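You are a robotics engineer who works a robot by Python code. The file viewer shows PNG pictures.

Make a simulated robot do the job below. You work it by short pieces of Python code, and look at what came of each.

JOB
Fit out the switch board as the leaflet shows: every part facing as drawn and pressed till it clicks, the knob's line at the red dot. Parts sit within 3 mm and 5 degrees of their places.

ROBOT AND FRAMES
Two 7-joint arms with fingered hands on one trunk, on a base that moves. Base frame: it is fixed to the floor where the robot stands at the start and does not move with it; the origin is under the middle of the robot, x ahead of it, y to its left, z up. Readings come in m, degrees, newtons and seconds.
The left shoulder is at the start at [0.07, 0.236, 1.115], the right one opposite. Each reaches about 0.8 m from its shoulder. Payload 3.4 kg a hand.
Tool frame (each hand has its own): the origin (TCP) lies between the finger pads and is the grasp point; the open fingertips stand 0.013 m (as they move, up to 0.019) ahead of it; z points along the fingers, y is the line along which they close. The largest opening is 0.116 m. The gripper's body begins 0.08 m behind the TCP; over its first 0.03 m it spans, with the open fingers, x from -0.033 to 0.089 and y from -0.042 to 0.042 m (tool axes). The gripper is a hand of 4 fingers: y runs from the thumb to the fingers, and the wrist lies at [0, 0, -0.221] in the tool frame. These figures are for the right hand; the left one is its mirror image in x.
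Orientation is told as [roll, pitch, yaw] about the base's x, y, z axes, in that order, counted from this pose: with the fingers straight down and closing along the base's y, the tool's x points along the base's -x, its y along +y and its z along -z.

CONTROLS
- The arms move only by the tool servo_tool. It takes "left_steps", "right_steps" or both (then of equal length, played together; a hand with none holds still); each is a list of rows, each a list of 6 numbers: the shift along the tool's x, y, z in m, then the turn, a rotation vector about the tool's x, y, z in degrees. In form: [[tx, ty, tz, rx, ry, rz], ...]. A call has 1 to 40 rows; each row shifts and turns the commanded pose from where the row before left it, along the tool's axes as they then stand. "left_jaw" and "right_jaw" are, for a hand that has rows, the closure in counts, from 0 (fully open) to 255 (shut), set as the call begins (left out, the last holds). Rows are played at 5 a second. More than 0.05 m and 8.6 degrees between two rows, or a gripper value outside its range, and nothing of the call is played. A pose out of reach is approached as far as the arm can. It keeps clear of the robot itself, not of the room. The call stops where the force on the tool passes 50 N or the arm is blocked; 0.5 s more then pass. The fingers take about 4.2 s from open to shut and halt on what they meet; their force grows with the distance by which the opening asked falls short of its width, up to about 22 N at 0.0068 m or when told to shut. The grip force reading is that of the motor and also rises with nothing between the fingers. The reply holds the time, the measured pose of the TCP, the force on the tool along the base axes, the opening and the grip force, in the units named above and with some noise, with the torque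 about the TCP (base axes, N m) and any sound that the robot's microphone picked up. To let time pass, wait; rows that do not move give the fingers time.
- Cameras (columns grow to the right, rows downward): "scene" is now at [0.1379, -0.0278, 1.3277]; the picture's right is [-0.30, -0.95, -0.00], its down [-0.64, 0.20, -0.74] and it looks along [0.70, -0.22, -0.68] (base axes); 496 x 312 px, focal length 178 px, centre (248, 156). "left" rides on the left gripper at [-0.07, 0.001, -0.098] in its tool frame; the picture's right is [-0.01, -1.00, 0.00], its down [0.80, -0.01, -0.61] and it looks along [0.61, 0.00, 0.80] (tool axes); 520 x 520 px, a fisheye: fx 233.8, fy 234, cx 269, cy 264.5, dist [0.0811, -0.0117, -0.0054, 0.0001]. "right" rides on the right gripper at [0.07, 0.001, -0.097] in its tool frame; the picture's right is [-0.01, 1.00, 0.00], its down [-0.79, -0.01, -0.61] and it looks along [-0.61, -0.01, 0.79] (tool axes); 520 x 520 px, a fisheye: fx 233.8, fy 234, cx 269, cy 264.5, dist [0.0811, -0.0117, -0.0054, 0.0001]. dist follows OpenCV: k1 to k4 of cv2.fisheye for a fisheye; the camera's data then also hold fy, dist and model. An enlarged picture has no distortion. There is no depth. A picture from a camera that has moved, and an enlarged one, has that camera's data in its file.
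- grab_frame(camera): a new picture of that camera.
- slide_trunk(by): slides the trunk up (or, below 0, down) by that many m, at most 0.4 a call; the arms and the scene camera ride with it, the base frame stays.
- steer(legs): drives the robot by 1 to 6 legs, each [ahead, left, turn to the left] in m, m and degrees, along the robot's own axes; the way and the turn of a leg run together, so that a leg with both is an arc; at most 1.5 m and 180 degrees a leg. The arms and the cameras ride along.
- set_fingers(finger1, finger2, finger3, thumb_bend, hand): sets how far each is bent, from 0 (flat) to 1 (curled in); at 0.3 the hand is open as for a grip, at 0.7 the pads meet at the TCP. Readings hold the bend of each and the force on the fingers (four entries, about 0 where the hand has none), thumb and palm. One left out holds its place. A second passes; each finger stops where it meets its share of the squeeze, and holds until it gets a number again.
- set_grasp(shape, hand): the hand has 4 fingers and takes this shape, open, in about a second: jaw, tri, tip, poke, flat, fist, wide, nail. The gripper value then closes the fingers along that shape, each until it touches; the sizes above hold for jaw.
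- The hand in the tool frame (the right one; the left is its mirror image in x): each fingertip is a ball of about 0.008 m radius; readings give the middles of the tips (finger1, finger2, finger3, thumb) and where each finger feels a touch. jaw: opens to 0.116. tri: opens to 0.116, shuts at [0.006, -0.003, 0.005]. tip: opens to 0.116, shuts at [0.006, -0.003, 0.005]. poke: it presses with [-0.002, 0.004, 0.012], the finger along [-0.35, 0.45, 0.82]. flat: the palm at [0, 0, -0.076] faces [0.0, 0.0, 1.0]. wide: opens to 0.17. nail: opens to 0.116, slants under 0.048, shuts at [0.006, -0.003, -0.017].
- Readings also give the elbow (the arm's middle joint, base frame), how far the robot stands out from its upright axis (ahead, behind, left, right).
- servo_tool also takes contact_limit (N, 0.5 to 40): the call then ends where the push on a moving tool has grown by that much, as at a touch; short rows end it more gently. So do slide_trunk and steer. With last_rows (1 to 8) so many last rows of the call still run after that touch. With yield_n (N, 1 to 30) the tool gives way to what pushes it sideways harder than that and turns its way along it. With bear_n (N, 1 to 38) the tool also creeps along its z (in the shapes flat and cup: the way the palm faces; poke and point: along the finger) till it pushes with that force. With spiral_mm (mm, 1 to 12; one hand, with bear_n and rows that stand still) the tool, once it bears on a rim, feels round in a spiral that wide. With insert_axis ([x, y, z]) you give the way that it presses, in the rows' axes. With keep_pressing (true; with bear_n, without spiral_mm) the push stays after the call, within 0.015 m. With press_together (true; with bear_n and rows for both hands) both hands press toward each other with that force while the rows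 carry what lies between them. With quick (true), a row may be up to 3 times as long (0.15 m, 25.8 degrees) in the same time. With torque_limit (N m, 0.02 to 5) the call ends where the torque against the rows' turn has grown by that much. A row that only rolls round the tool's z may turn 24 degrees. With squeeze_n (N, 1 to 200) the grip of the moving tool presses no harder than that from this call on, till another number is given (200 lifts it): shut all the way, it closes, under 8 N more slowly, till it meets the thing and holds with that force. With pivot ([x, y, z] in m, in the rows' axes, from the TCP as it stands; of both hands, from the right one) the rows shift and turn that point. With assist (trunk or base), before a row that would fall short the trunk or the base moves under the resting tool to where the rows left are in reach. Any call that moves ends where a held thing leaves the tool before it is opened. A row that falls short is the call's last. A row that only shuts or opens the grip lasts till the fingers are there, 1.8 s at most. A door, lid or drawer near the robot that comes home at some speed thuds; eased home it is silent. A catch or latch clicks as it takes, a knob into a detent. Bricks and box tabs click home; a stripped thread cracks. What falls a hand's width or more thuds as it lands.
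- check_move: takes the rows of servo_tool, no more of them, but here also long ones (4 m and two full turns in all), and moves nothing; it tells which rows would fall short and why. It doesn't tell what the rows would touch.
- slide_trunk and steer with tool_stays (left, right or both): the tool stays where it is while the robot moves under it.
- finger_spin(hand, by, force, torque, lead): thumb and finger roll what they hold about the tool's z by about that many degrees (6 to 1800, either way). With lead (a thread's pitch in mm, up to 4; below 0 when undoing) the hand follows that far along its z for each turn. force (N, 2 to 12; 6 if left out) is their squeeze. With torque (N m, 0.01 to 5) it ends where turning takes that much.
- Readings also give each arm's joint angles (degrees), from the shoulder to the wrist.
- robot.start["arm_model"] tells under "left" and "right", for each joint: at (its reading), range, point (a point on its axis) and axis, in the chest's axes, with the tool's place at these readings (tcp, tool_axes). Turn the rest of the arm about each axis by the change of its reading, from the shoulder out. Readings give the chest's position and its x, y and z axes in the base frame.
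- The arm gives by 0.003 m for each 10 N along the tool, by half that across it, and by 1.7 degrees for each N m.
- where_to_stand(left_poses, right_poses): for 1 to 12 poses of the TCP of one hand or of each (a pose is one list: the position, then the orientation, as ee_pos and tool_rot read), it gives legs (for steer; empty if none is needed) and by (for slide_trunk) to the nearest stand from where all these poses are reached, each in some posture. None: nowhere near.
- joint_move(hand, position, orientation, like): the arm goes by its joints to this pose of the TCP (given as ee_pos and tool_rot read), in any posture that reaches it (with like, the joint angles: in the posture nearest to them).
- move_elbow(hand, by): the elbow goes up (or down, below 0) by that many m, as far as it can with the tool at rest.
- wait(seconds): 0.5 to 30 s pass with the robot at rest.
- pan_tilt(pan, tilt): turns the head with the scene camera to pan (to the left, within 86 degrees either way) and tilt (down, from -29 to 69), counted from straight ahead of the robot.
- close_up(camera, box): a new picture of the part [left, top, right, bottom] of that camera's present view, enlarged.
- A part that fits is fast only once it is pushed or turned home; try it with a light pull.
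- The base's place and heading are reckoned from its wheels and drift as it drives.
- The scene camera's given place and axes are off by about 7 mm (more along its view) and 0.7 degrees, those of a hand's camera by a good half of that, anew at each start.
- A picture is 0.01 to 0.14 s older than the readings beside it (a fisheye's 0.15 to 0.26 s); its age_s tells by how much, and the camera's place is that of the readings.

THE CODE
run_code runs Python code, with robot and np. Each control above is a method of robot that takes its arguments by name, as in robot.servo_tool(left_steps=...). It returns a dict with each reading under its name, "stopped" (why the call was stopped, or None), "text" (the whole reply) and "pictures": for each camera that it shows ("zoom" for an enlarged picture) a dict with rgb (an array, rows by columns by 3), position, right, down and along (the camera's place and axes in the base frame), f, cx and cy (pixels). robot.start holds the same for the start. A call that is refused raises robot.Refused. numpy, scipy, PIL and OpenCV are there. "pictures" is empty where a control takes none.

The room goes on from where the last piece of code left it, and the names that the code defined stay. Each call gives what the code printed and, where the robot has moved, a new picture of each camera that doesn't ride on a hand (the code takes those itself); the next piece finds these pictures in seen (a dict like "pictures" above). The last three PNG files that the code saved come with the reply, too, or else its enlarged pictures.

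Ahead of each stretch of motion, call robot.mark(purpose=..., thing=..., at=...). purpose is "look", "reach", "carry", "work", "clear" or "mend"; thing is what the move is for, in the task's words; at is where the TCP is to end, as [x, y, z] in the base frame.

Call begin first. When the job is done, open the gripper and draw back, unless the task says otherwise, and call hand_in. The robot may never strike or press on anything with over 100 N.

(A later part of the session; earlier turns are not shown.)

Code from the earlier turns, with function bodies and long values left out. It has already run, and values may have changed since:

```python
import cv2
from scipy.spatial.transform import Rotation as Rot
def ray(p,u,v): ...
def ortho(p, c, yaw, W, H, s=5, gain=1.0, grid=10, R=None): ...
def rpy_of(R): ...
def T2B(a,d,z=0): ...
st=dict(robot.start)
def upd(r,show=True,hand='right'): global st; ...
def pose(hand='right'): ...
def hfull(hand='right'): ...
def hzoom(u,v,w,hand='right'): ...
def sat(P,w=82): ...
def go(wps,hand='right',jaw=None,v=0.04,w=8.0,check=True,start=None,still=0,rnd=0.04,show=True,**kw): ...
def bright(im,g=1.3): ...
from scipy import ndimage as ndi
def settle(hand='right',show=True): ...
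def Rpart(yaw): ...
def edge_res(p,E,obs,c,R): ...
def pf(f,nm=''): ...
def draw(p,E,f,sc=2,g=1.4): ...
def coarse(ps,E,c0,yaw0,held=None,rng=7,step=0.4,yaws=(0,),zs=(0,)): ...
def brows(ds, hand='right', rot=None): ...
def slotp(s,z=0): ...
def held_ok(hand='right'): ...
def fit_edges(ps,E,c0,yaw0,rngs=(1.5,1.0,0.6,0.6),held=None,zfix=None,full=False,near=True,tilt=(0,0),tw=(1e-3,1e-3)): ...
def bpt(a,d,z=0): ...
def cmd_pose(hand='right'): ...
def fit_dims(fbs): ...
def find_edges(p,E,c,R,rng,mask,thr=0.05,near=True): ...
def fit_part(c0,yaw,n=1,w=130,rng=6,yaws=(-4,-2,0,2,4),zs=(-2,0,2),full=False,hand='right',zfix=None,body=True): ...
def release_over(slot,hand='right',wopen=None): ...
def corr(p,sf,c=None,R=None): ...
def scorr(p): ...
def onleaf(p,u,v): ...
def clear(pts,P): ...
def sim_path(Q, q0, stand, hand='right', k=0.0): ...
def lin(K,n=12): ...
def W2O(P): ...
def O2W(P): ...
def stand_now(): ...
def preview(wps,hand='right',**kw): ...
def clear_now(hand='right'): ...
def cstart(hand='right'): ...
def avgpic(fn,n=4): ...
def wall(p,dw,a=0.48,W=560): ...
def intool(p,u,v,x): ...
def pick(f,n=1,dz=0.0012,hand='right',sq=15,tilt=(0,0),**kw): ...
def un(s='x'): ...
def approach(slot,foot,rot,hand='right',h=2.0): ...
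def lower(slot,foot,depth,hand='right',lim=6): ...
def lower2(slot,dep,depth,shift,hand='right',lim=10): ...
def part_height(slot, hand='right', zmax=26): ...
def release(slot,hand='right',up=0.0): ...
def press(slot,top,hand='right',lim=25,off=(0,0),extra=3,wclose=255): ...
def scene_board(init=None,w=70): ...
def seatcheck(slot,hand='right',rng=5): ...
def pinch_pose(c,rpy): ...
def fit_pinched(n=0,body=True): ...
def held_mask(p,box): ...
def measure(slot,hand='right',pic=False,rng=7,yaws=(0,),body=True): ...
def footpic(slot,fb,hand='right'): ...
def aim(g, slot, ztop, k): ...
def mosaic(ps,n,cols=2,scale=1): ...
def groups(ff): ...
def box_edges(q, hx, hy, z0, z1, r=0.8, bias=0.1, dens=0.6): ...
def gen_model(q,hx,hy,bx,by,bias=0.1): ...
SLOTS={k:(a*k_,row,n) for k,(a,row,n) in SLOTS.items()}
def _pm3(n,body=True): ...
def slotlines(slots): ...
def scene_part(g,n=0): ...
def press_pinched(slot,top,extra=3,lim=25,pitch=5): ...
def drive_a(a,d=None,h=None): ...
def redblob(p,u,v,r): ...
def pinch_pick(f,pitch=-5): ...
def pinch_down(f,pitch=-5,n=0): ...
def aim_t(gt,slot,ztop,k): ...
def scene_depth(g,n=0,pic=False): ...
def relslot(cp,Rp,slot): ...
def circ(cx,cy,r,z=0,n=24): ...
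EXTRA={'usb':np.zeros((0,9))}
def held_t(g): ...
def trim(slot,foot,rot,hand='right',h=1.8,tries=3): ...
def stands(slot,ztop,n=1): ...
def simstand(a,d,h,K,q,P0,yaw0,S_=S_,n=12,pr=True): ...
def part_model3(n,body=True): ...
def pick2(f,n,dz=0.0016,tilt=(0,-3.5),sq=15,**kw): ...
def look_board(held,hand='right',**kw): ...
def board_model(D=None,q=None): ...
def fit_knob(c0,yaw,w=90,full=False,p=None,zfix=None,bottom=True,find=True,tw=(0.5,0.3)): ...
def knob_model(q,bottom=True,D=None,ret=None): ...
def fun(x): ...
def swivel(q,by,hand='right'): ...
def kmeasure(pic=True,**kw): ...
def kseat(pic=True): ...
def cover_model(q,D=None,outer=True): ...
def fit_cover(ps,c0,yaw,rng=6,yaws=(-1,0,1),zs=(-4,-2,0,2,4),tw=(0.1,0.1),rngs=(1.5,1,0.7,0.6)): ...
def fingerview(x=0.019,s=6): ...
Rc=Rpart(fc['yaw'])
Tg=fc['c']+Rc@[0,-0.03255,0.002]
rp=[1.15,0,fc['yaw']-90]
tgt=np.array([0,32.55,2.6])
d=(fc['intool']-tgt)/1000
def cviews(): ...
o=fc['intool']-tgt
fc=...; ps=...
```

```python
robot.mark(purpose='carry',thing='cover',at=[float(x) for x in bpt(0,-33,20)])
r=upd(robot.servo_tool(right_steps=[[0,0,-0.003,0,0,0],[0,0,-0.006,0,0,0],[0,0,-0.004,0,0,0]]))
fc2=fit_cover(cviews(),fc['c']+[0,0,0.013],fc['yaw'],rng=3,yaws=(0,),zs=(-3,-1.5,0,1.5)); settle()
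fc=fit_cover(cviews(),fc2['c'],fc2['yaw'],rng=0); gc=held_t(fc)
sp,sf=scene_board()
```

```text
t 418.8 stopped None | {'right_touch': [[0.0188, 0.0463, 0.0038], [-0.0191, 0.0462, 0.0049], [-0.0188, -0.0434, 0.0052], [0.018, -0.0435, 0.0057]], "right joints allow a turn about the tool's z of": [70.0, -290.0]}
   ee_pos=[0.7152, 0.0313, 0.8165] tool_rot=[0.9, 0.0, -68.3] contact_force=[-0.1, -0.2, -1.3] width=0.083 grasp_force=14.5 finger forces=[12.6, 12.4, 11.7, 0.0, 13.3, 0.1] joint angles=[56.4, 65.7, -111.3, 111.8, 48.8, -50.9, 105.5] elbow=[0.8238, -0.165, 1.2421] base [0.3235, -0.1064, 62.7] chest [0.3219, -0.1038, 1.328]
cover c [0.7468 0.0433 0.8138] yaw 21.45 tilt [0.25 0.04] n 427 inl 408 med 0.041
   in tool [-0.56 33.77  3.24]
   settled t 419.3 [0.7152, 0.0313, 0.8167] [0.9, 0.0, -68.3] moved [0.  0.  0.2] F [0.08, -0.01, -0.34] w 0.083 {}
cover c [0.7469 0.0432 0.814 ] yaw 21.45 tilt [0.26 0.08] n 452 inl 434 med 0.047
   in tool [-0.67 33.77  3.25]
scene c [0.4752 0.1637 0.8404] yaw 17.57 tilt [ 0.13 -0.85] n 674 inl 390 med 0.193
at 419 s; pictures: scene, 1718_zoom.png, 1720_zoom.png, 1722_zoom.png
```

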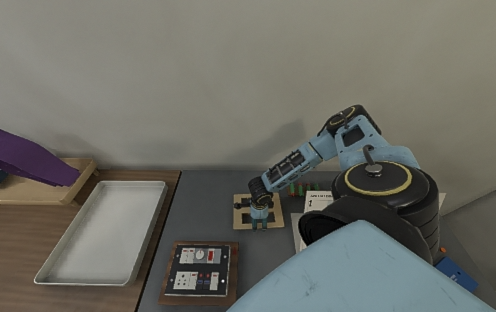

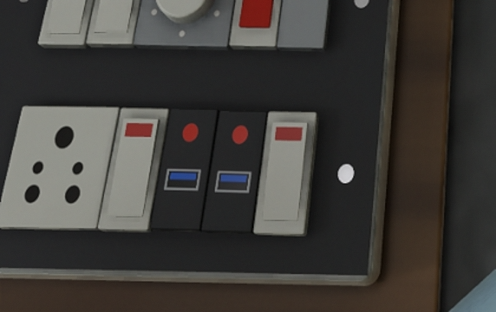

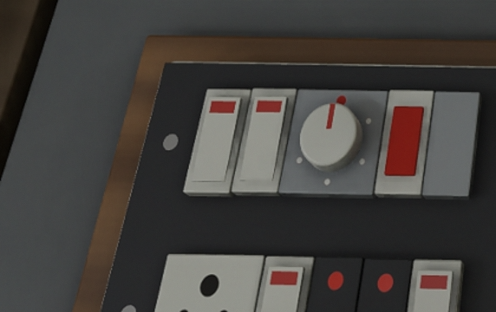

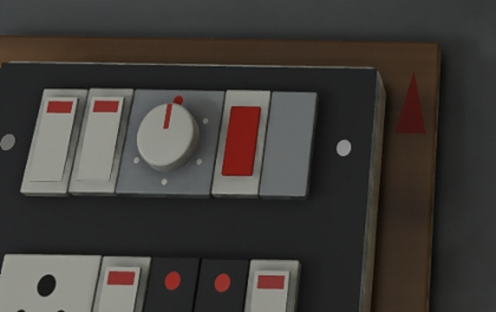

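```python
# socket holes from the head camera
X=sf['c']+sf['R']@np.array([-45.6,-35,9])/1000; im=ortho(sp[0],X,0,40,40,s=8,grid=0,R=sf['R']).mean(2)
lab,n=ndi.label(im<(np.percentile(im,2)+np.median(im))/2)
for i in range(1,n+1):
    m=lab==i
    if m.sum()>200: cy,cx=ndi.center_of_mass(m); print(round((cx+.5)/8-20,2),round(20-(cy+.5)/8,2),round(np.sqrt(m.sum()/np.pi)/8,2))
BC=np.array([0.4753,0.1663,0.8394]); BY=17.77; BR=Rpart(BY)
def aim_c(gc,z,tilt):
    R=Rpart(BY)@Rot.from_rotvec([tilt,0,0],degrees=True).as_matrix()@gc[1].T; return bpt(0,0,z)-R@gc[0],rpy_of(R)
T,e=aim_c(gc,42,2.0); print(T,e)
P,R=pose(); w=[(np.r_[P[:2]+[-0.005,0.008],0.915],st['right_tool_rot']),(T+[0,0,0.03],e),(T,e)]
preview(w,v=0.03,rnd=0.04)
go(w,start=cstart(),v=0.03,rnd=0.04); settle(); clear_now()
P,R=pose(); ps=cviews(); fc=fit_cover(ps,P+R@gc[0],BY,rng=2,yaws=(0,),zs=(-1,0,1))
mosaic([draw(p,fc['E'],fc,1.2) for p in ps],un('c'),3)
```

```text
0.34 10.49 4.12
9.5 -1.02 2.25
-8.65 -1.11 2.27
9.55 -10.61 3.2
-8.59 -10.7 3.2
[0.4429 0.1565 0.8831] [  2.6426  -0.0837 -71.9841]
   preview q [  57.   15. -103.  104.   52.  -82.  142.] elbow [0.373  0.3173 1.1758] min clear [0.123 0.113 0.048 0.095] err 0.0 rows 16
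t 423.1 stopped None | {'right_touch': [[0.0194, 0.0466, 0.0034], [-0.0189, 0.0459, 0.0045], [-0.0193, -0.0431, 0.0054], [0.0181, -0.0422, 0.0042]], "right joints allow a turn about the tool's z of": [80.0, -330.0]}
   ee_pos=[0.4406, 0.1562, 0.8824] tool_rot=[2.5, -0.1, -71.8] contact_force=[0.5, 0.2, -1.5] width=0.083 grasp_force=14.1 finger forces=[12.5, 12.5, 11.8, 0.0, 13.4, 0.0] joint angles=[57.5, 14.3, -103.3, 104.8, 51.8, -81.6, 142.5] elbow=[0.7038, 0.034, 1.1748] base [0.3235, -0.1064, 62.7] chest [0.3211, -0.1023, 1.3267]
   rows 16 err mm [-2.3 -0.3 -0.7]
   settled t 423.6 [0.441, 0.1564, 0.8824] [2.8, -0.1, -71.8] moved [0.4 0.2 0. ] F [0.22, 0.03, -0.63] w 0.083 {}
   elbow [0.3697 0.3168 1.1758] clear [0.137 0.127 0.137 0.31 ] tcp [0.1771 0.1029 0.8824]
cover c [0.4734 0.1664 0.8808] yaw 17.97 tilt [ 2.18 -0.04] n 433 inl 421 med 0.050
   in tool [-0.64 33.78  3.28]
at 424 s; pictures: scene, c_98.png
```

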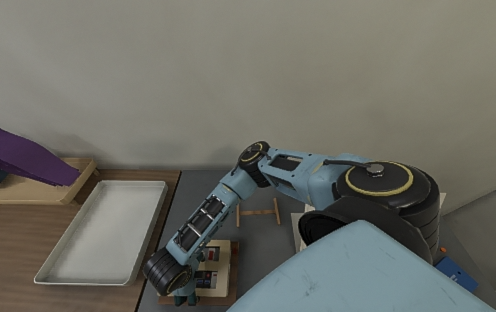

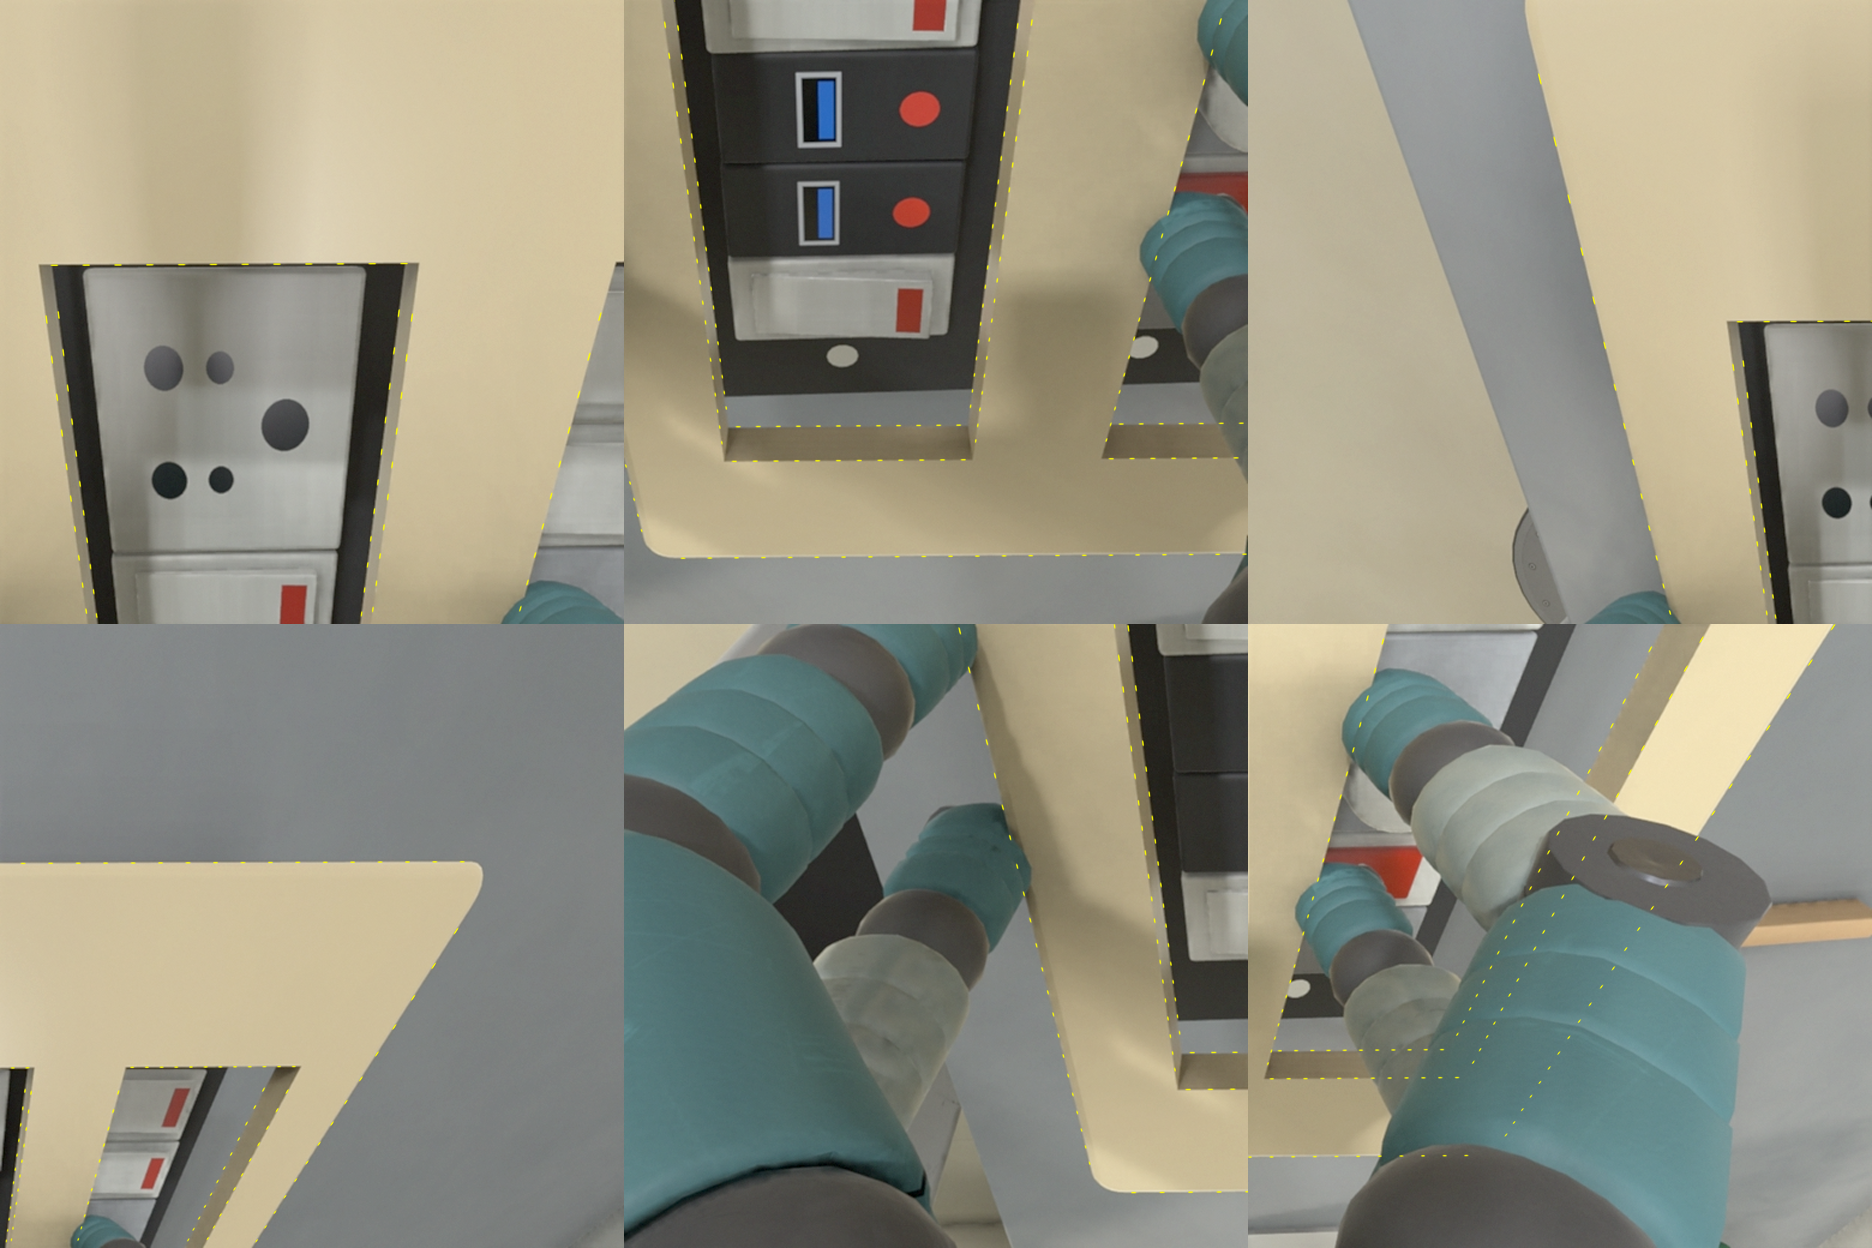

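```python
_hm=held_mask
def held_mask(p,box):
    if not isinstance(box,dict): return _hm(p,box)
    H_,W_=p['rgb'].shape[:2]; U,Vv=np.meshgrid(np.arange(W_)+.5,np.arange(H_)+.5); m=np.zeros((H_,W_),bool)
    for z in (0,-8):
        src=np.float32([[0,0],[W_,0],[W_,H_],[0,H_]]); dst=[]
        for u,v in src:
            o,d=ray(p,u,v); o=box['R'].T@(o-box['c'])*1000; d=box['R'].T@d; dst.append((o+d*(z-o[2])/d[2])[:2])
        Xy=cv2.perspectiveTransform(np.float32(np.dstack([U,Vv])),cv2.getPerspectiveTransform(src,np.float32(dst))); x,y=np.abs(Xy[...,0]),np.abs(Xy[...,1])
        m|=(x<102.3)&(y<77.3)&~((x<68.7)&(np.abs(y-35)<23.0))
    return m
HOLES=[[0,11,4.0],[9.07,-0.5,2.2],[-9.07,-0.5,2.2],[9.07,-10.1,3.1],[-9.07,-10.1,3.1]]
def thru_model(q,holes=True):
    E=[board_model(None,q)]
    for s_ in('n4','n5'):
        X=EXTRA['usb'].copy(); X[:,:3]+=[SLOTS[s_][0],-35,9]; E.append(X)
    if holes: E+=[circ(-45.6+x,-35+y,r,9.05,20) for x,y,r in HOLES]
    return np.vstack(E)
def cmeasure(pic=True,holes=True,rng=4):
    global BC,BY,BR
    P,R=pose(); ps=cviews(); fc=fit_cover(ps,P+R@gc[0],BY,rng=2,yaws=(0,),zs=(-2,-1,0,1))
    vs=[hzoom(275,160,125),hzoom(275,265,125),hzoom(385,215,110)]; E=thru_model(Rpart(BY).T@(np.array(vs[0]['position'])-BC)*1000,holes)
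    c,y=coarse(vs,E[E[:,2]>8],BC,BY,fc,rng=rng); fb=fit_edges(vs,E,c,y,held=fc,rngs=(1.2,0.8,0.6,0.5),full=True,tw=(1,1)); pf(fb,'board'); BC,BY,BR=fb['c'],fb['yaw'],fb['R']
    rot=Rot.from_matrix(BR.T@fc['R']).as_rotvec(degrees=True); foot=BR.T@(fc['c']-fc['R'][:,2]*0.008-BC)*1000; print('   cover bottom centre',foot.round(2),'rot',rot.round(2))
    if pic: mosaic([draw(p,E,fb,1.2,1.2) for p in vs],un('m'),3)
    return foot,rot,fb,fc
foot,rot,fb,fc=cmeasure(False,False)
for h in HOLES:
    E=circ(0,0,h[2],0,24); o=fb['c']+fb['R']@np.array([-45.6+h[0],-35+h[1],9.05])/1000; ob=find_edges(fb['ps'][0],E,o,fb['R'],1.2,np.zeros((520,520),bool)); res=edge_res(fb['ps'][0],E,ob,o,fb['R']); I=[x[0] for x in ob]
    d=np.linalg.lstsq(np.c_[E[I,3:5],np.ones(len(I))],res,rcond=None)[0]; h[:]=np.array(h)+d; print(np.round(h,2))
foot,rot,fb,fc=cmeasure()
```

```text
cover c [0.4734 0.1664 0.8808] yaw 17.97 tilt [ 2.17 -0.04] n 435 inl 420 med 0.050
   in tool [-0.64 33.78  3.28]
board c [0.4741 0.1662 0.8402] yaw 17.66 tilt [0.07 0.13] n 226 inl 190 med 0.139
   cover bottom centre [-0.44 -0.27 32.6 ] rot [ 2.11 -0.16  0.31]
[-0.08 10.54  4.1 ]
[ 9.01 -0.89  2.17]
[-9.01 -1.02  2.29]
[  9.06 -10.46   3.11]
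[ -8.95 -10.57   3.22]
cover c [0.4734 0.1664 0.8808] yaw 17.97 tilt [ 2.17 -0.04] n 435 inl 420 med 0.052
   in tool [-0.63 33.78  3.28]
board c [0.4741 0.1662 0.8402] yaw 17.67 tilt [0.06 0.13] n 320 inl 284 med 0.081
   cover bottom centre [-0.44 -0.27 32.6 ] rot [ 2.11 -0.16  0.31]
at 424 s; pictures: m_99.png
```

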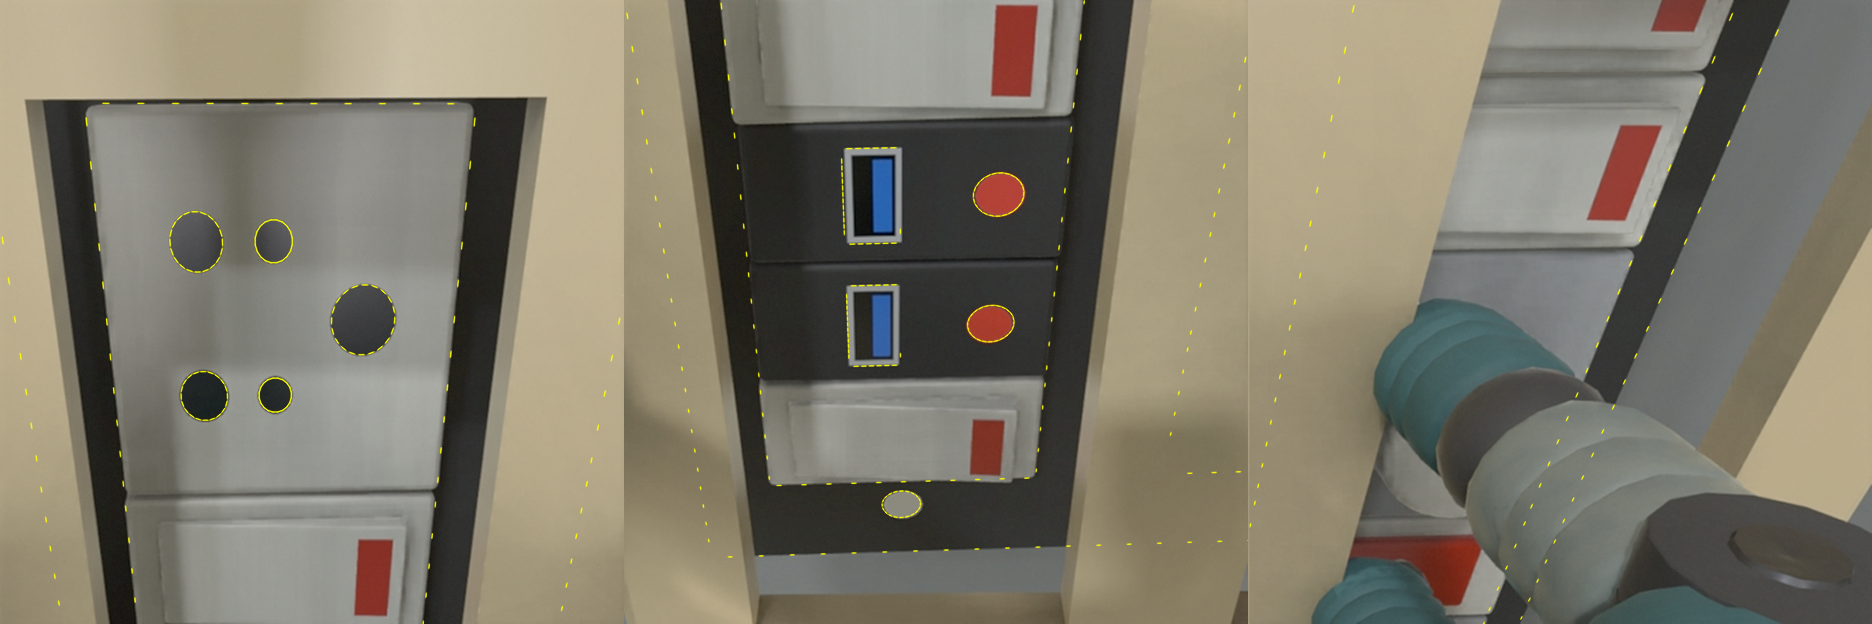

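```python
dz=13.5-foot[2]
upd(robot.servo_tool(right_steps=brows([(0.26,0.27,dz*0.25),(0,0,dz*0.45),(0,0,dz*0.3)],rot=(0,0.1,-0.3)))); settle()
foot,rot,fb,fc=cmeasure()
```

```text
t 425.5 stopped None | {'right_touch': [[0.0189, 0.0461, 0.0038], [-0.0184, 0.0453, 0.0041], [-0.0192, -0.043, 0.0053], [0.0173, -0.0431, 0.0051]], "right joints allow a turn about the tool's z of": [80.0, -330.0]}
   ee_pos=[0.4433, 0.1559, 0.8639] tool_rot=[2.7, -0.1, -72.4] contact_force=[-0.8, -0.2, -0.7] width=0.083 grasp_force=14.2 finger forces=[12.5, 12.6, 11.7, 0.0, 13.4, 0.0] joint angles=[55.7, 13.9, -104.3, 102.0, 50.1, -79.8, 142.1] elbow=[0.7013, 0.0266, 1.1683] base [0.3235, -0.1064, 62.7] chest [0.3212, -0.1024, 1.3267]
   settled t 426.0 [0.4434, 0.1558, 0.8642] [2.7, -0.1, -72.4] moved [ 0.1 -0.1  0.3] F [-0.18, -0.15, -1.07] w 0.083 {}
cover c [0.4759 0.1655 0.8625] yaw 17.39 tilt [ 2.08 -0.04] n 452 inl 427 med 0.041
   in tool [-0.62 33.78  3.28]
board c [0.4753 0.1663 0.8399] yaw 17.53 tilt [0.03 0.11] n 286 inl 252 med 0.057
   cover bottom centre [ 0.96  0.57 14.61] rot [ 2.05 -0.15 -0.14]
at 426 s; pictures: scene, m_100.png
```

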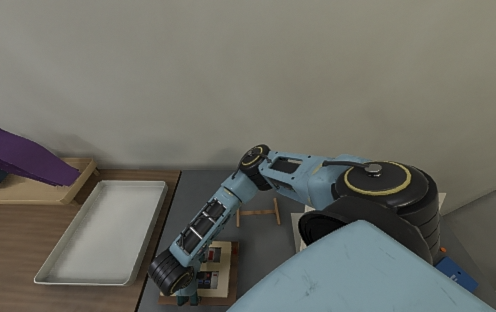

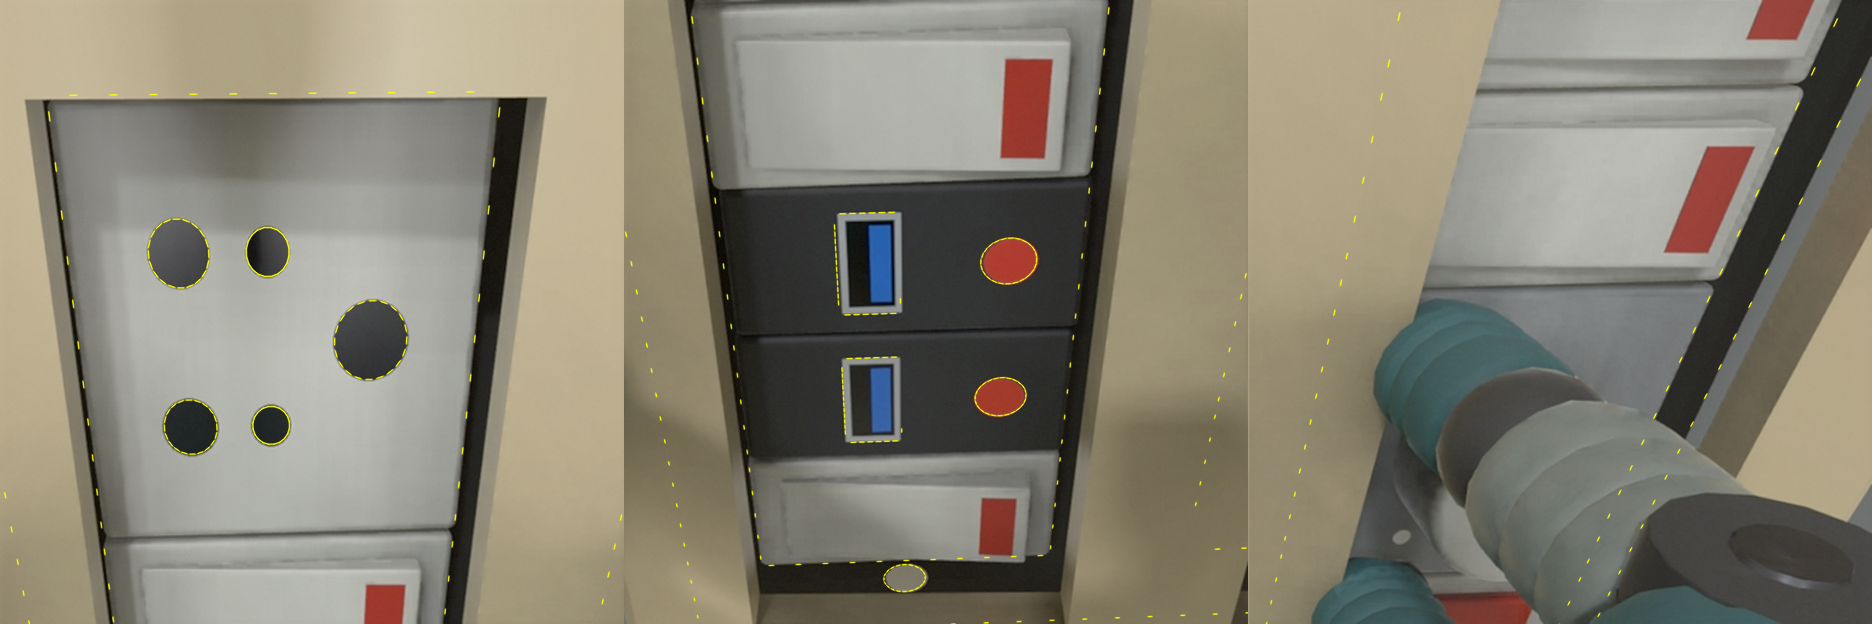

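```python
upd(robot.servo_tool(right_steps=brows([(-0.75,-0.45,-1.0),(0,0,-1.6)])),False); settle()
foot,rot,fb,fc=cmeasure(False)
if abs(foot[0])<0.9 and abs(foot[1])<0.8:
    L=foot[2]-8.4
    r=upd(robot.servo_tool(right_steps=brows([(-0.7*foot[0],-0.7*foot[1],-0.5),(0,0,-(L-0.5)/2),(0,0,-(L-0.5)/2)]),contact_limit=6)); settle(); print(BR.T@st['right_mean force'],st.get('right_torque'))
    foot,rot,fb,fc=cmeasure()
```

```text
settled t 427.3 [0.4424, 0.1554, 0.8616] [2.7, -0.1, -72.4] moved [ 0.  -0.1 -0.2] F [-0.18, -0.04, -0.83] w 0.083 {}
cover c [0.4749 0.1651 0.8599] yaw 17.38 tilt [ 2.07 -0.05] n 459 inl 448 med 0.052
   in tool [-0.63 33.79  3.3 ]
board c [0.4756 0.1657 0.8406] yaw 17.53 tilt [0.19 0.13] n 265 inl 240 med 0.058
   cover bottom centre [ 0.38 -0.52 11.31] rot [ 1.88 -0.19 -0.15]
t 428.3 stopped None | {'right_touch': [[0.0191, 0.0463, 0.0041], [-0.0181, 0.0461, 0.0044], [-0.0194, -0.0432, 0.0046], [0.018, -0.0431, 0.005]], "right joints allow a turn about the tool's z of": [80.0, -330.0]}
   ee_pos=[0.4417, 0.1566, 0.8591] tool_rot=[2.7, -0.1, -72.4] contact_force=[0.2, -0.3, -1.0] width=0.083 grasp_force=14.0 finger forces=[12.5, 12.6, 11.7, 0.0, 13.3, 0.1] joint angles=[55.2, 13.5, -104.5, 100.8, 49.8, -79.3, 141.7] elbow=[0.6972, 0.0299, 1.1652] base [0.3235, -0.1064, 62.7] chest [0.3211, -0.1024, 1.3267]
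   settled t 428.8 [0.4417, 0.1566, 0.8589] [2.7, -0.1, -72.4] moved [ 0.   0.  -0.2] F [-0.07, 0.26, -0.7] w 0.083 {}
[-0.2674  0.0092 -0.7007] None
cover c [0.4742 0.1662 0.8572] yaw 17.39 tilt [2.02 0.01] n 460 inl 434 med 0.053
   in tool [-0.65 33.74  3.27]
board c [0.4742 0.166  0.8403] yaw 17.48 tilt [0.21 0.07] n 254 inl 233 med 0.053
   cover bottom centre [-0.26  0.32  8.95] rot [ 1.82 -0.06 -0.08]
at 429 s; pictures: scene, m_101.png
```

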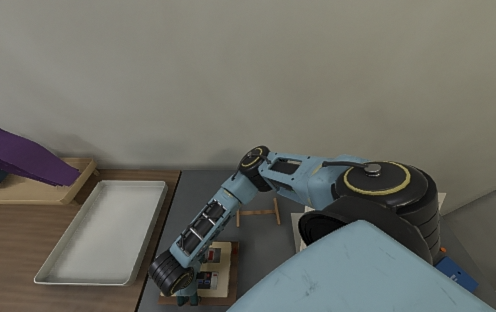

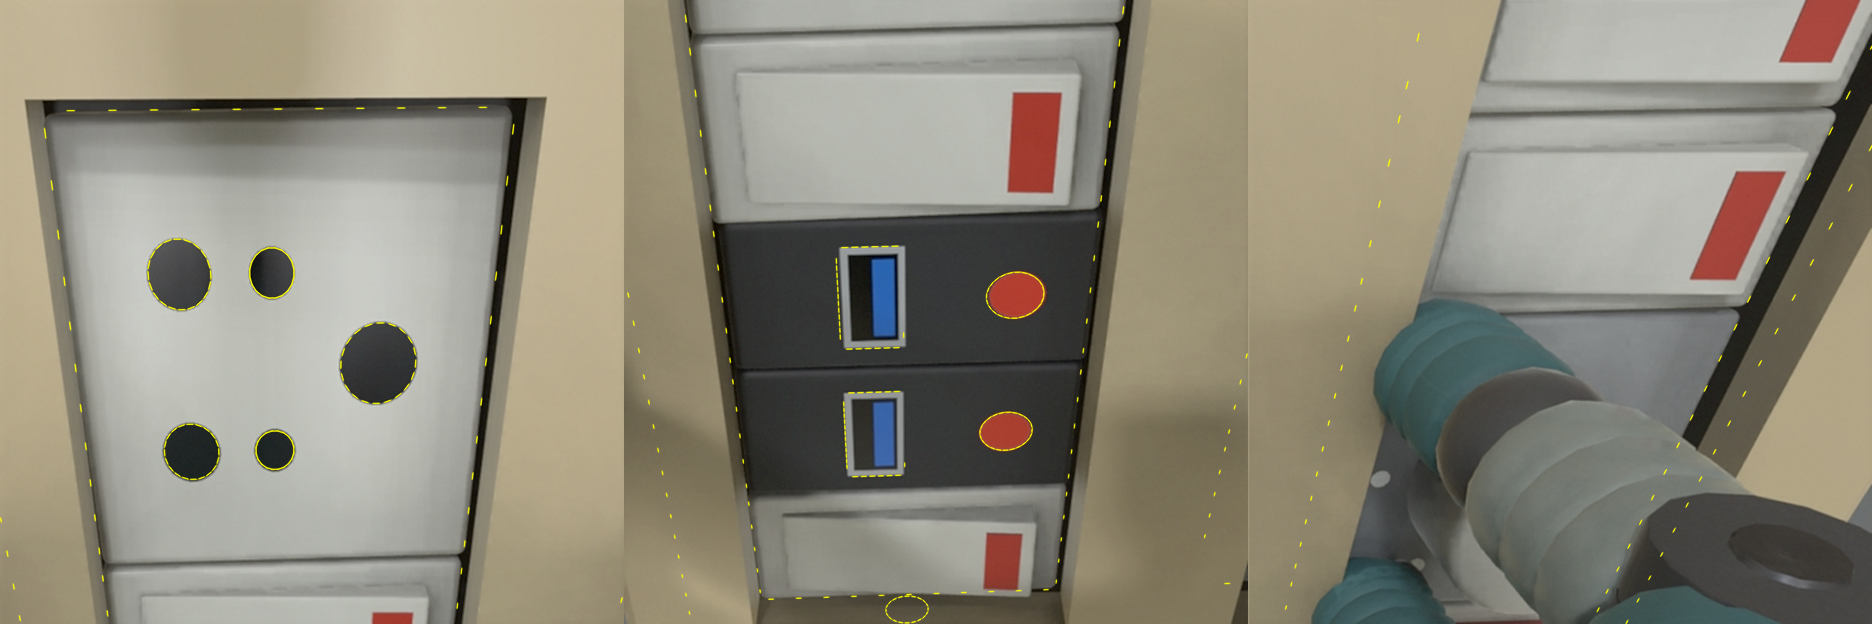

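```python
r=upd(robot.servo_tool(right_steps=brows([(0,-0.1,-1.2),(0,0,-1.3),(0,0,-1.0)]),contact_limit=5)); settle(); print(BR.T@st['right_mean force'])
foot,rot,fb,fc=cmeasure(False)
if foot[2]<8.9 and abs(foot[0])<1 and abs(foot[1])<0.9:
    r=upd(robot.servo_tool(right_steps=[[0]*6],right_jaw=114)); settle()
    ps=cviews(); fc=fit_cover(ps,bpt(0,0,10),BY,rng=2,yaws=(0,),zs=(-3,-2,-1,0,1,2,4)); gc=held_t(fc)
    foot,rot,fb,fc=cmeasure()
```

```text
t 430.1 stopped stopped in row 3 (right hand): the force on the tool changed by as much as was asked; the commanded pose now lies on the row's line, as far along as the tool got | {'right_touch': [[0.019, 0.0453, 0.0042], [-0.0188, 0.0459, 0.0044], [-0.0189, -0.0423, 0.0044], [0.0181, -0.0432, 0.0046]], "right joints allow a turn about the tool's z of": [80.0, -330.0], 'stopped in row 3 (right hand)': "the force on the tool changed by as much as was asked; the commanded pose now lies on the row's line, as far along as the tool got"}
   ee_pos=[0.4412, 0.1569, 0.857] tool_rot=[2.9, -0.1, -72.3] contact_force=[0.2, 0.0, 0.0] width=0.0829 grasp_force=13.9 finger forces=[12.9, 13.1, 12.0, 0.0, 13.4, 0.0] joint angles=[55.1, 13.2, -104.5, 100.6, 49.6, -79.4, 141.8] elbow=[0.6979, 0.0238, 1.1651] base [0.3235, -0.1064, 62.7] chest [0.3213, -0.1026, 1.3267]
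   settled t 430.6 [0.4411, 0.1569, 0.8571] [2.7, -0.3, -72.3] moved [-0.1  0.   0.1] F [0.86, -0.92, -0.44] w 0.0829 {}
[ 1.1363  0.5424 -0.4407]
cover c [0.4737 0.1666 0.8554] yaw 17.52 tilt [ 1.97 -0.01] n 448 inl 413 med 0.052
   in tool [-0.71 33.86  3.3 ]
board c [0.4742 0.1662 0.8391] yaw 17.56 tilt [ 0.11 -0.12] n 210 inl 193 med 0.051
   cover bottom centre [-0.5  -0.1   8.27] rot [ 1.86  0.1  -0.04]
t 431.7 stopped None | {'left_mean force': [-0.03, 0.05, 0.28], 'right_mean force': [-0.01, -0.27, 0.11], 'right_touch': [None, [-0.0162, 0.0577, 0.0103], None, None], "right joints allow a turn about the tool's z of": [80.0, -330.0]}
   ee_pos=[0.4409, 0.1572, 0.8569] tool_rot=[2.7, -0.3, -72.3] contact_force=[-0.5, 0.1, -0.6] width=0.0923 grasp_force=0.2 finger forces=[0.2, 0.4, 0.0, 0.1, 0.1, 0.0] joint angles=[55.0, 13.3, -104.5, 100.5, 49.6, -79.3, 141.7] elbow=[0.696, 0.0251, 1.166] base [0.3235, -0.1064, 62.7] chest [0.321, -0.1025, 1.3268]
   settled t 432.2 [0.4409, 0.1571, 0.8569] [2.7, -0.3, -72.3] moved [ 0.  -0.1  0. ] F [-0.44, -0.35, 0.46] w 0.0923 {}
cover c [0.4744 0.1663 0.8479] yaw 17.70 tilt [ 0.11 -0.18] n 454 inl 359 med 0.074
   in tool [-1.34 34.3  10.65]
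cover c [0.4744 0.1663 0.8479] yaw 17.70 tilt [ 0.11 -0.18] n 455 inl 357 med 0.074
   in tool [-1.34 34.3  10.64]
board c [0.4742 0.1661 0.8391] yaw 17.59 tilt [ 0.14 -0.15] n 189 inl 172 med 0.047
   cover bottom centre [-0.11  0.3   0.76] rot [-0.03 -0.04  0.11]
at 432 s; pictures: scene, m_102.png
```

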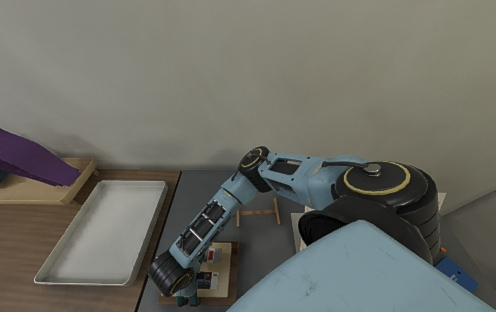

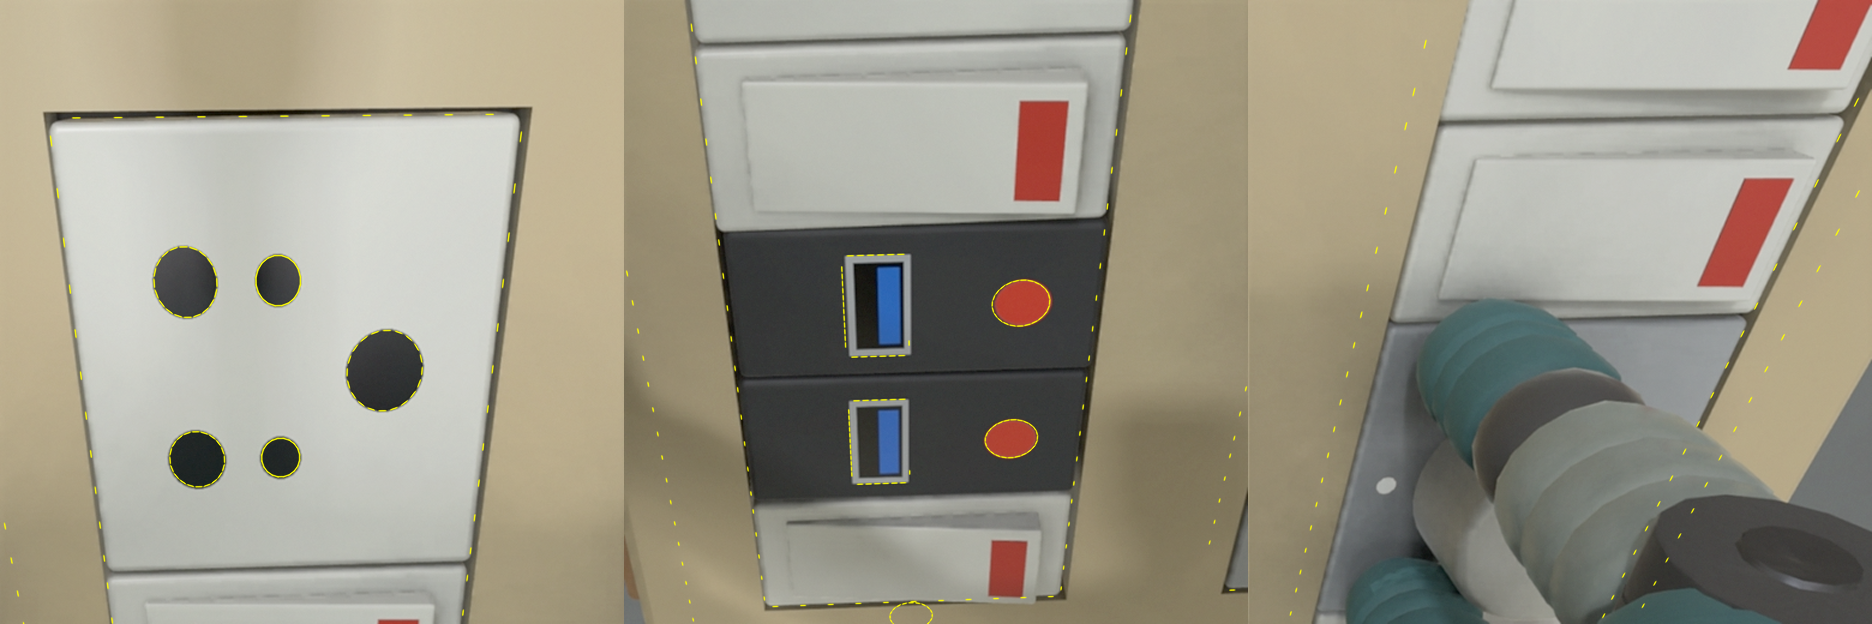

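```python
robot.mark(purpose='work',thing='cover: press till it clicks',at=[float(x) for x in bpt(0,0,21)])
P,R=pose(); rp=[0,0,BY-90]
go([(P+[0,0,0.015]+BR@[0,-0.001,0],rp)],v=0.012,w=3,show=False)
P,R=pose(); q=BR.T@(P-BC)*1000; n=13
upd(robot.servo_tool(right_steps=brows([(-q[0]/n,(0.5-q[1])/n,0)]*n)+[[0]*6],right_jaw=255,squeeze_n=15)); settle()
if st['right_width']>0.003: upd(robot.servo_tool(right_steps=[[0]*6],right_jaw=255))
def cviews(): return [hzoom(u,v,w) for u,v,w in((270,140,150),(270,290,150),(160,150,150),(380,150,150),(170,285,140),(370,285,140))]
ps=cviews(); fc=fit_cover(ps,bpt(0,0,8.7),BY,rng=3,yaws=(0,),zs=(-1,0,1))
P,R=pose(); q=fc['R'].T@(P+R@[0,np.mean(np.array(st['right_fingertips'])[:,1]),0.013]-fc['c'])*1000; print('tips over cover',q)
L=q[2]+1+13; n=int(np.ceil(L/2.2))
r=upd(robot.servo_tool(right_steps=brows([(-q[0],0.5-q[1],-L/n)]+[(0,0,-L/n)]*(n-1)),contact_limit=30)); settle()
ps=cviews(); fc=fit_cover(ps,fc['c'],BY,rng=3,yaws=(0,),zs=(-2,-1,0,1))
mosaic([draw(p,fc['E'],fc,1.1) for p in ps],un('c'),3)
```

```text
t 437.1 stopped None | {"right joints allow a turn about the tool's z of": [90.0, -320.0]}
   ee_pos=[0.4758, 0.165, 0.872] tool_rot=[-0.2, 0.1, -72.4] contact_force=[0.1, -1.0, 0.1] width=0.004 grasp_force=0.0 finger forces=[0.0, 0.0, 0.0, 0.1, 0.0, 0.0] joint angles=[56.8, 20.8, -101.2, 104.2, 53.3, -77.2, 135.9] elbow=[0.7278, 0.0111, 1.1764] base [0.3235, -0.1064, 62.7] chest [0.3213, -0.1025, 1.3267]
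   settled t 437.6 [0.4758, 0.165, 0.872] [-0.2, 0.1, -72.4] moved [0. 0. 0.] F [-0.07, -0.09, -0.06] w 0.0 {}
cover c [0.4761 0.1668 0.8481] yaw 17.72 tilt [ 0.26 -0.08] n 158 inl 140 med 0.039
   in tool [ 1.55  0.94 23.89]
tips over cover [ 1.5816 -0.3787 10.8925]
t 440.8 stopped stopped in row 12 (right hand): the force on the tool changed by as much as was asked; the commanded pose now lies on the row's line, as far along as the tool got | {"right joints allow a turn about the tool's z of": [90.0, -320.0], 'heard': 'snap', 'stopped in row 12 (right hand)': "the force on the tool changed by as much as was asked; the commanded pose now lies on the row's line, as far along as the tool got"}
   ee_pos=[0.4752, 0.1678, 0.86] tool_rot=[0.1, 0.1, -72.7] contact_force=[-0.1, -0.9, 3.1] width=0.0 grasp_force=15.2 finger forces=[0.1, 0.0, 0.0, 0.0, 0.0, 0.0] joint angles=[55.4, 20.1, -101.4, 101.8, 51.9, -76.2, 135.1] elbow=[0.7226, 0.0108, 1.1693] base [0.3235, -0.1064, 62.7] chest [0.3213, -0.1024, 1.3263]
   settled t 441.3 [0.4752, 0.1671, 0.8609] [0.1, 0.1, -72.6] moved [ 0.  -0.7  0.9] F [0.27, 0.81, 2.4] w 0.0 {}
cover c [0.4742 0.1661 0.8486] yaw 17.65 tilt [ 0.15 -0.17] n 183 inl 156 med 0.033
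   in tool [-0.67 -1.32 12.31]
at 441 s; pictures: scene, c_103.png
```

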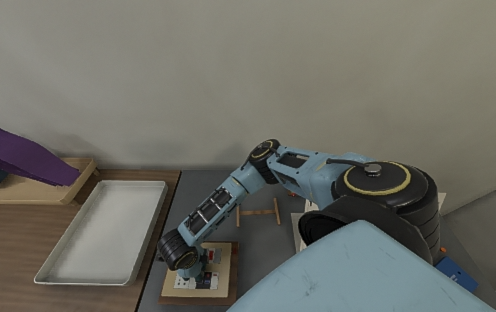

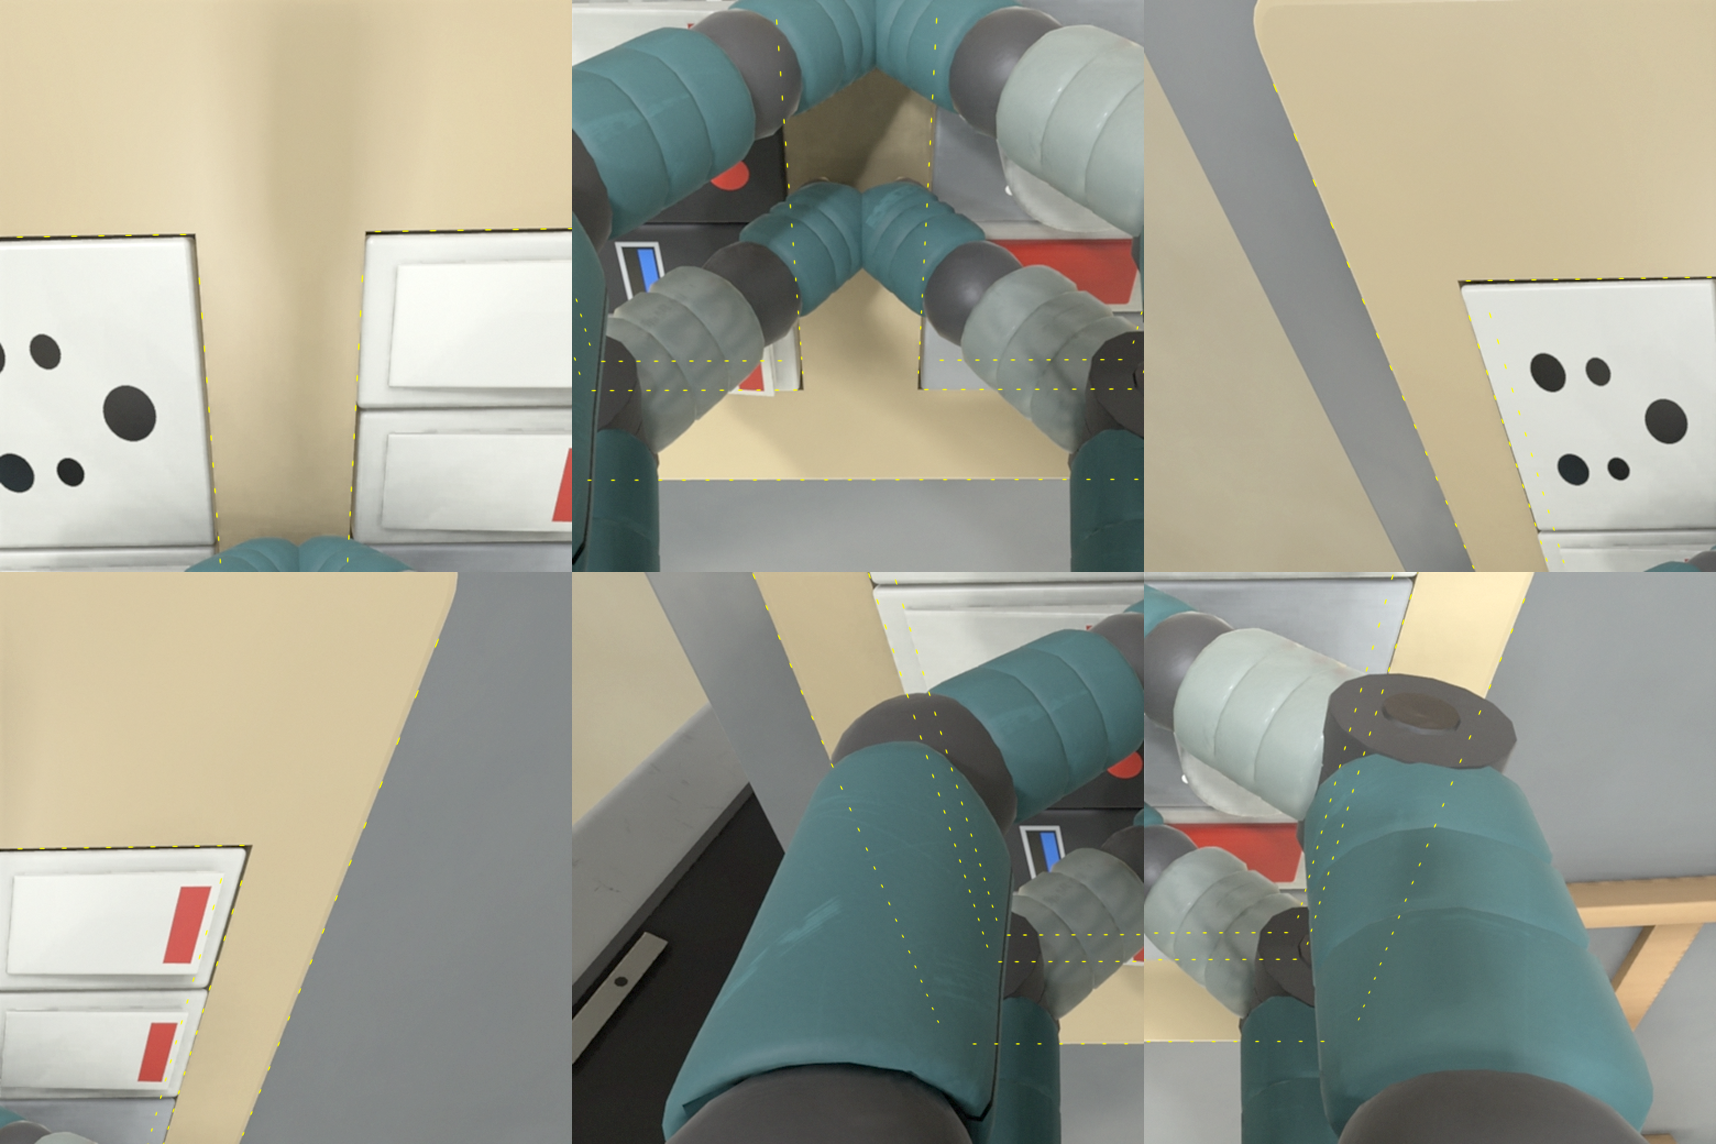

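```python
print([l for l in r['text'].split('\n') if 'heard' in l])
P,R=pose(); Pe=T2B(0.37,0.22,1.02)
robot.mark(purpose='clear',thing='switch board',at=[float(x) for x in Pe])
go([(P+[0,0,0.025],[0,0,-72.4])],start=cstart(),v=0.02)
w=[(P+[0,0,0.12],[0,0,-72.4]),(Pe,[0,0,-72.4])]
preview(w,v=0.025,rnd=0.07)
go(w,start=cstart(),jaw=0,v=0.025,rnd=0.07); settle(); clear_now()
Z=[scorr(sat(bpt(a,d,9)+[0.015,-0.005,0],48)) for a,d in((-45,35),(45,35),(-45,-35),(45,-35))]
mosaic([bright(p['rgb'],1.15) for p in Z],un('z'),2)
ZF=scorr(sat(BC+[0.015,-0.005,0],120)); HF=hfull()
mosaic([bright(ZF['rgb'],1.15),HF['rgb']],un('z'),2)
```

```text
['heard: snap']
t 442.8 stopped None | {"right joints allow a turn about the tool's z of": [90.0, -320.0]}
   ee_pos=[0.4766, 0.1661, 0.8878] tool_rot=[0.1, 0.0, -72.7] contact_force=[0.2, 1.0, 0.0] width=0.0 grasp_force=3.3 finger forces=[0.0, 0.0, 0.1, 0.1, 0.1, 0.0] joint angles=[57.1, 21.3, -99.5, 106.0, 53.7, -79.6, 136.1] elbow=[0.7307, 0.0125, 1.1806] base [0.3235, -0.1064, 62.7] chest [0.3213, -0.1025, 1.3267]
   rows 4 err mm [ 1.4 -1.   1.9]
   preview q [ 65.  80. -94. 144.  63. -83. 123.] elbow [0.6395 0.3691 1.2943] min clear [0.122 0.112 0.122 0.118] err 0.1007 rows 14
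right hand would fall short: row 10, 11, 12, 13 (row 10: joint 4 at its end (1 is at the shoulder); short by 0.006 m and 0.0 degrees; the last pose is in reach with the trunk moved by 0.1 m; with assist the robot looks for a place from which the rows are in reach)
right fingertips at the last pose, as now bent (base frame): [[0.609, 0.025, 1.016], [0.62, -0.011, 1.016], [0.607, -0.015, 1.016], [0.597, 0.02, 1.016]]
Traceback (most recent call last):
  File "code165", line 8, in <module>
    go(w,start=cstart(),jaw=0,v=0.025,rnd=0.07); settle(); clear_now()
    ~~^^^^^^^^^^^^^^^^^^^^^^^^^^^^^^^^^^^^^^^^^
  File "code19", line 35, in go
    if 'every row is in reach' not in c['text']: print(c['text']); raise RuntimeError('not in reach')
                                                                   ^^^^^^^^^^^^^^^^^^^^^^^^^^^^^^^^^^
RuntimeError: not in reach
at 443 s; pictures: scene
```

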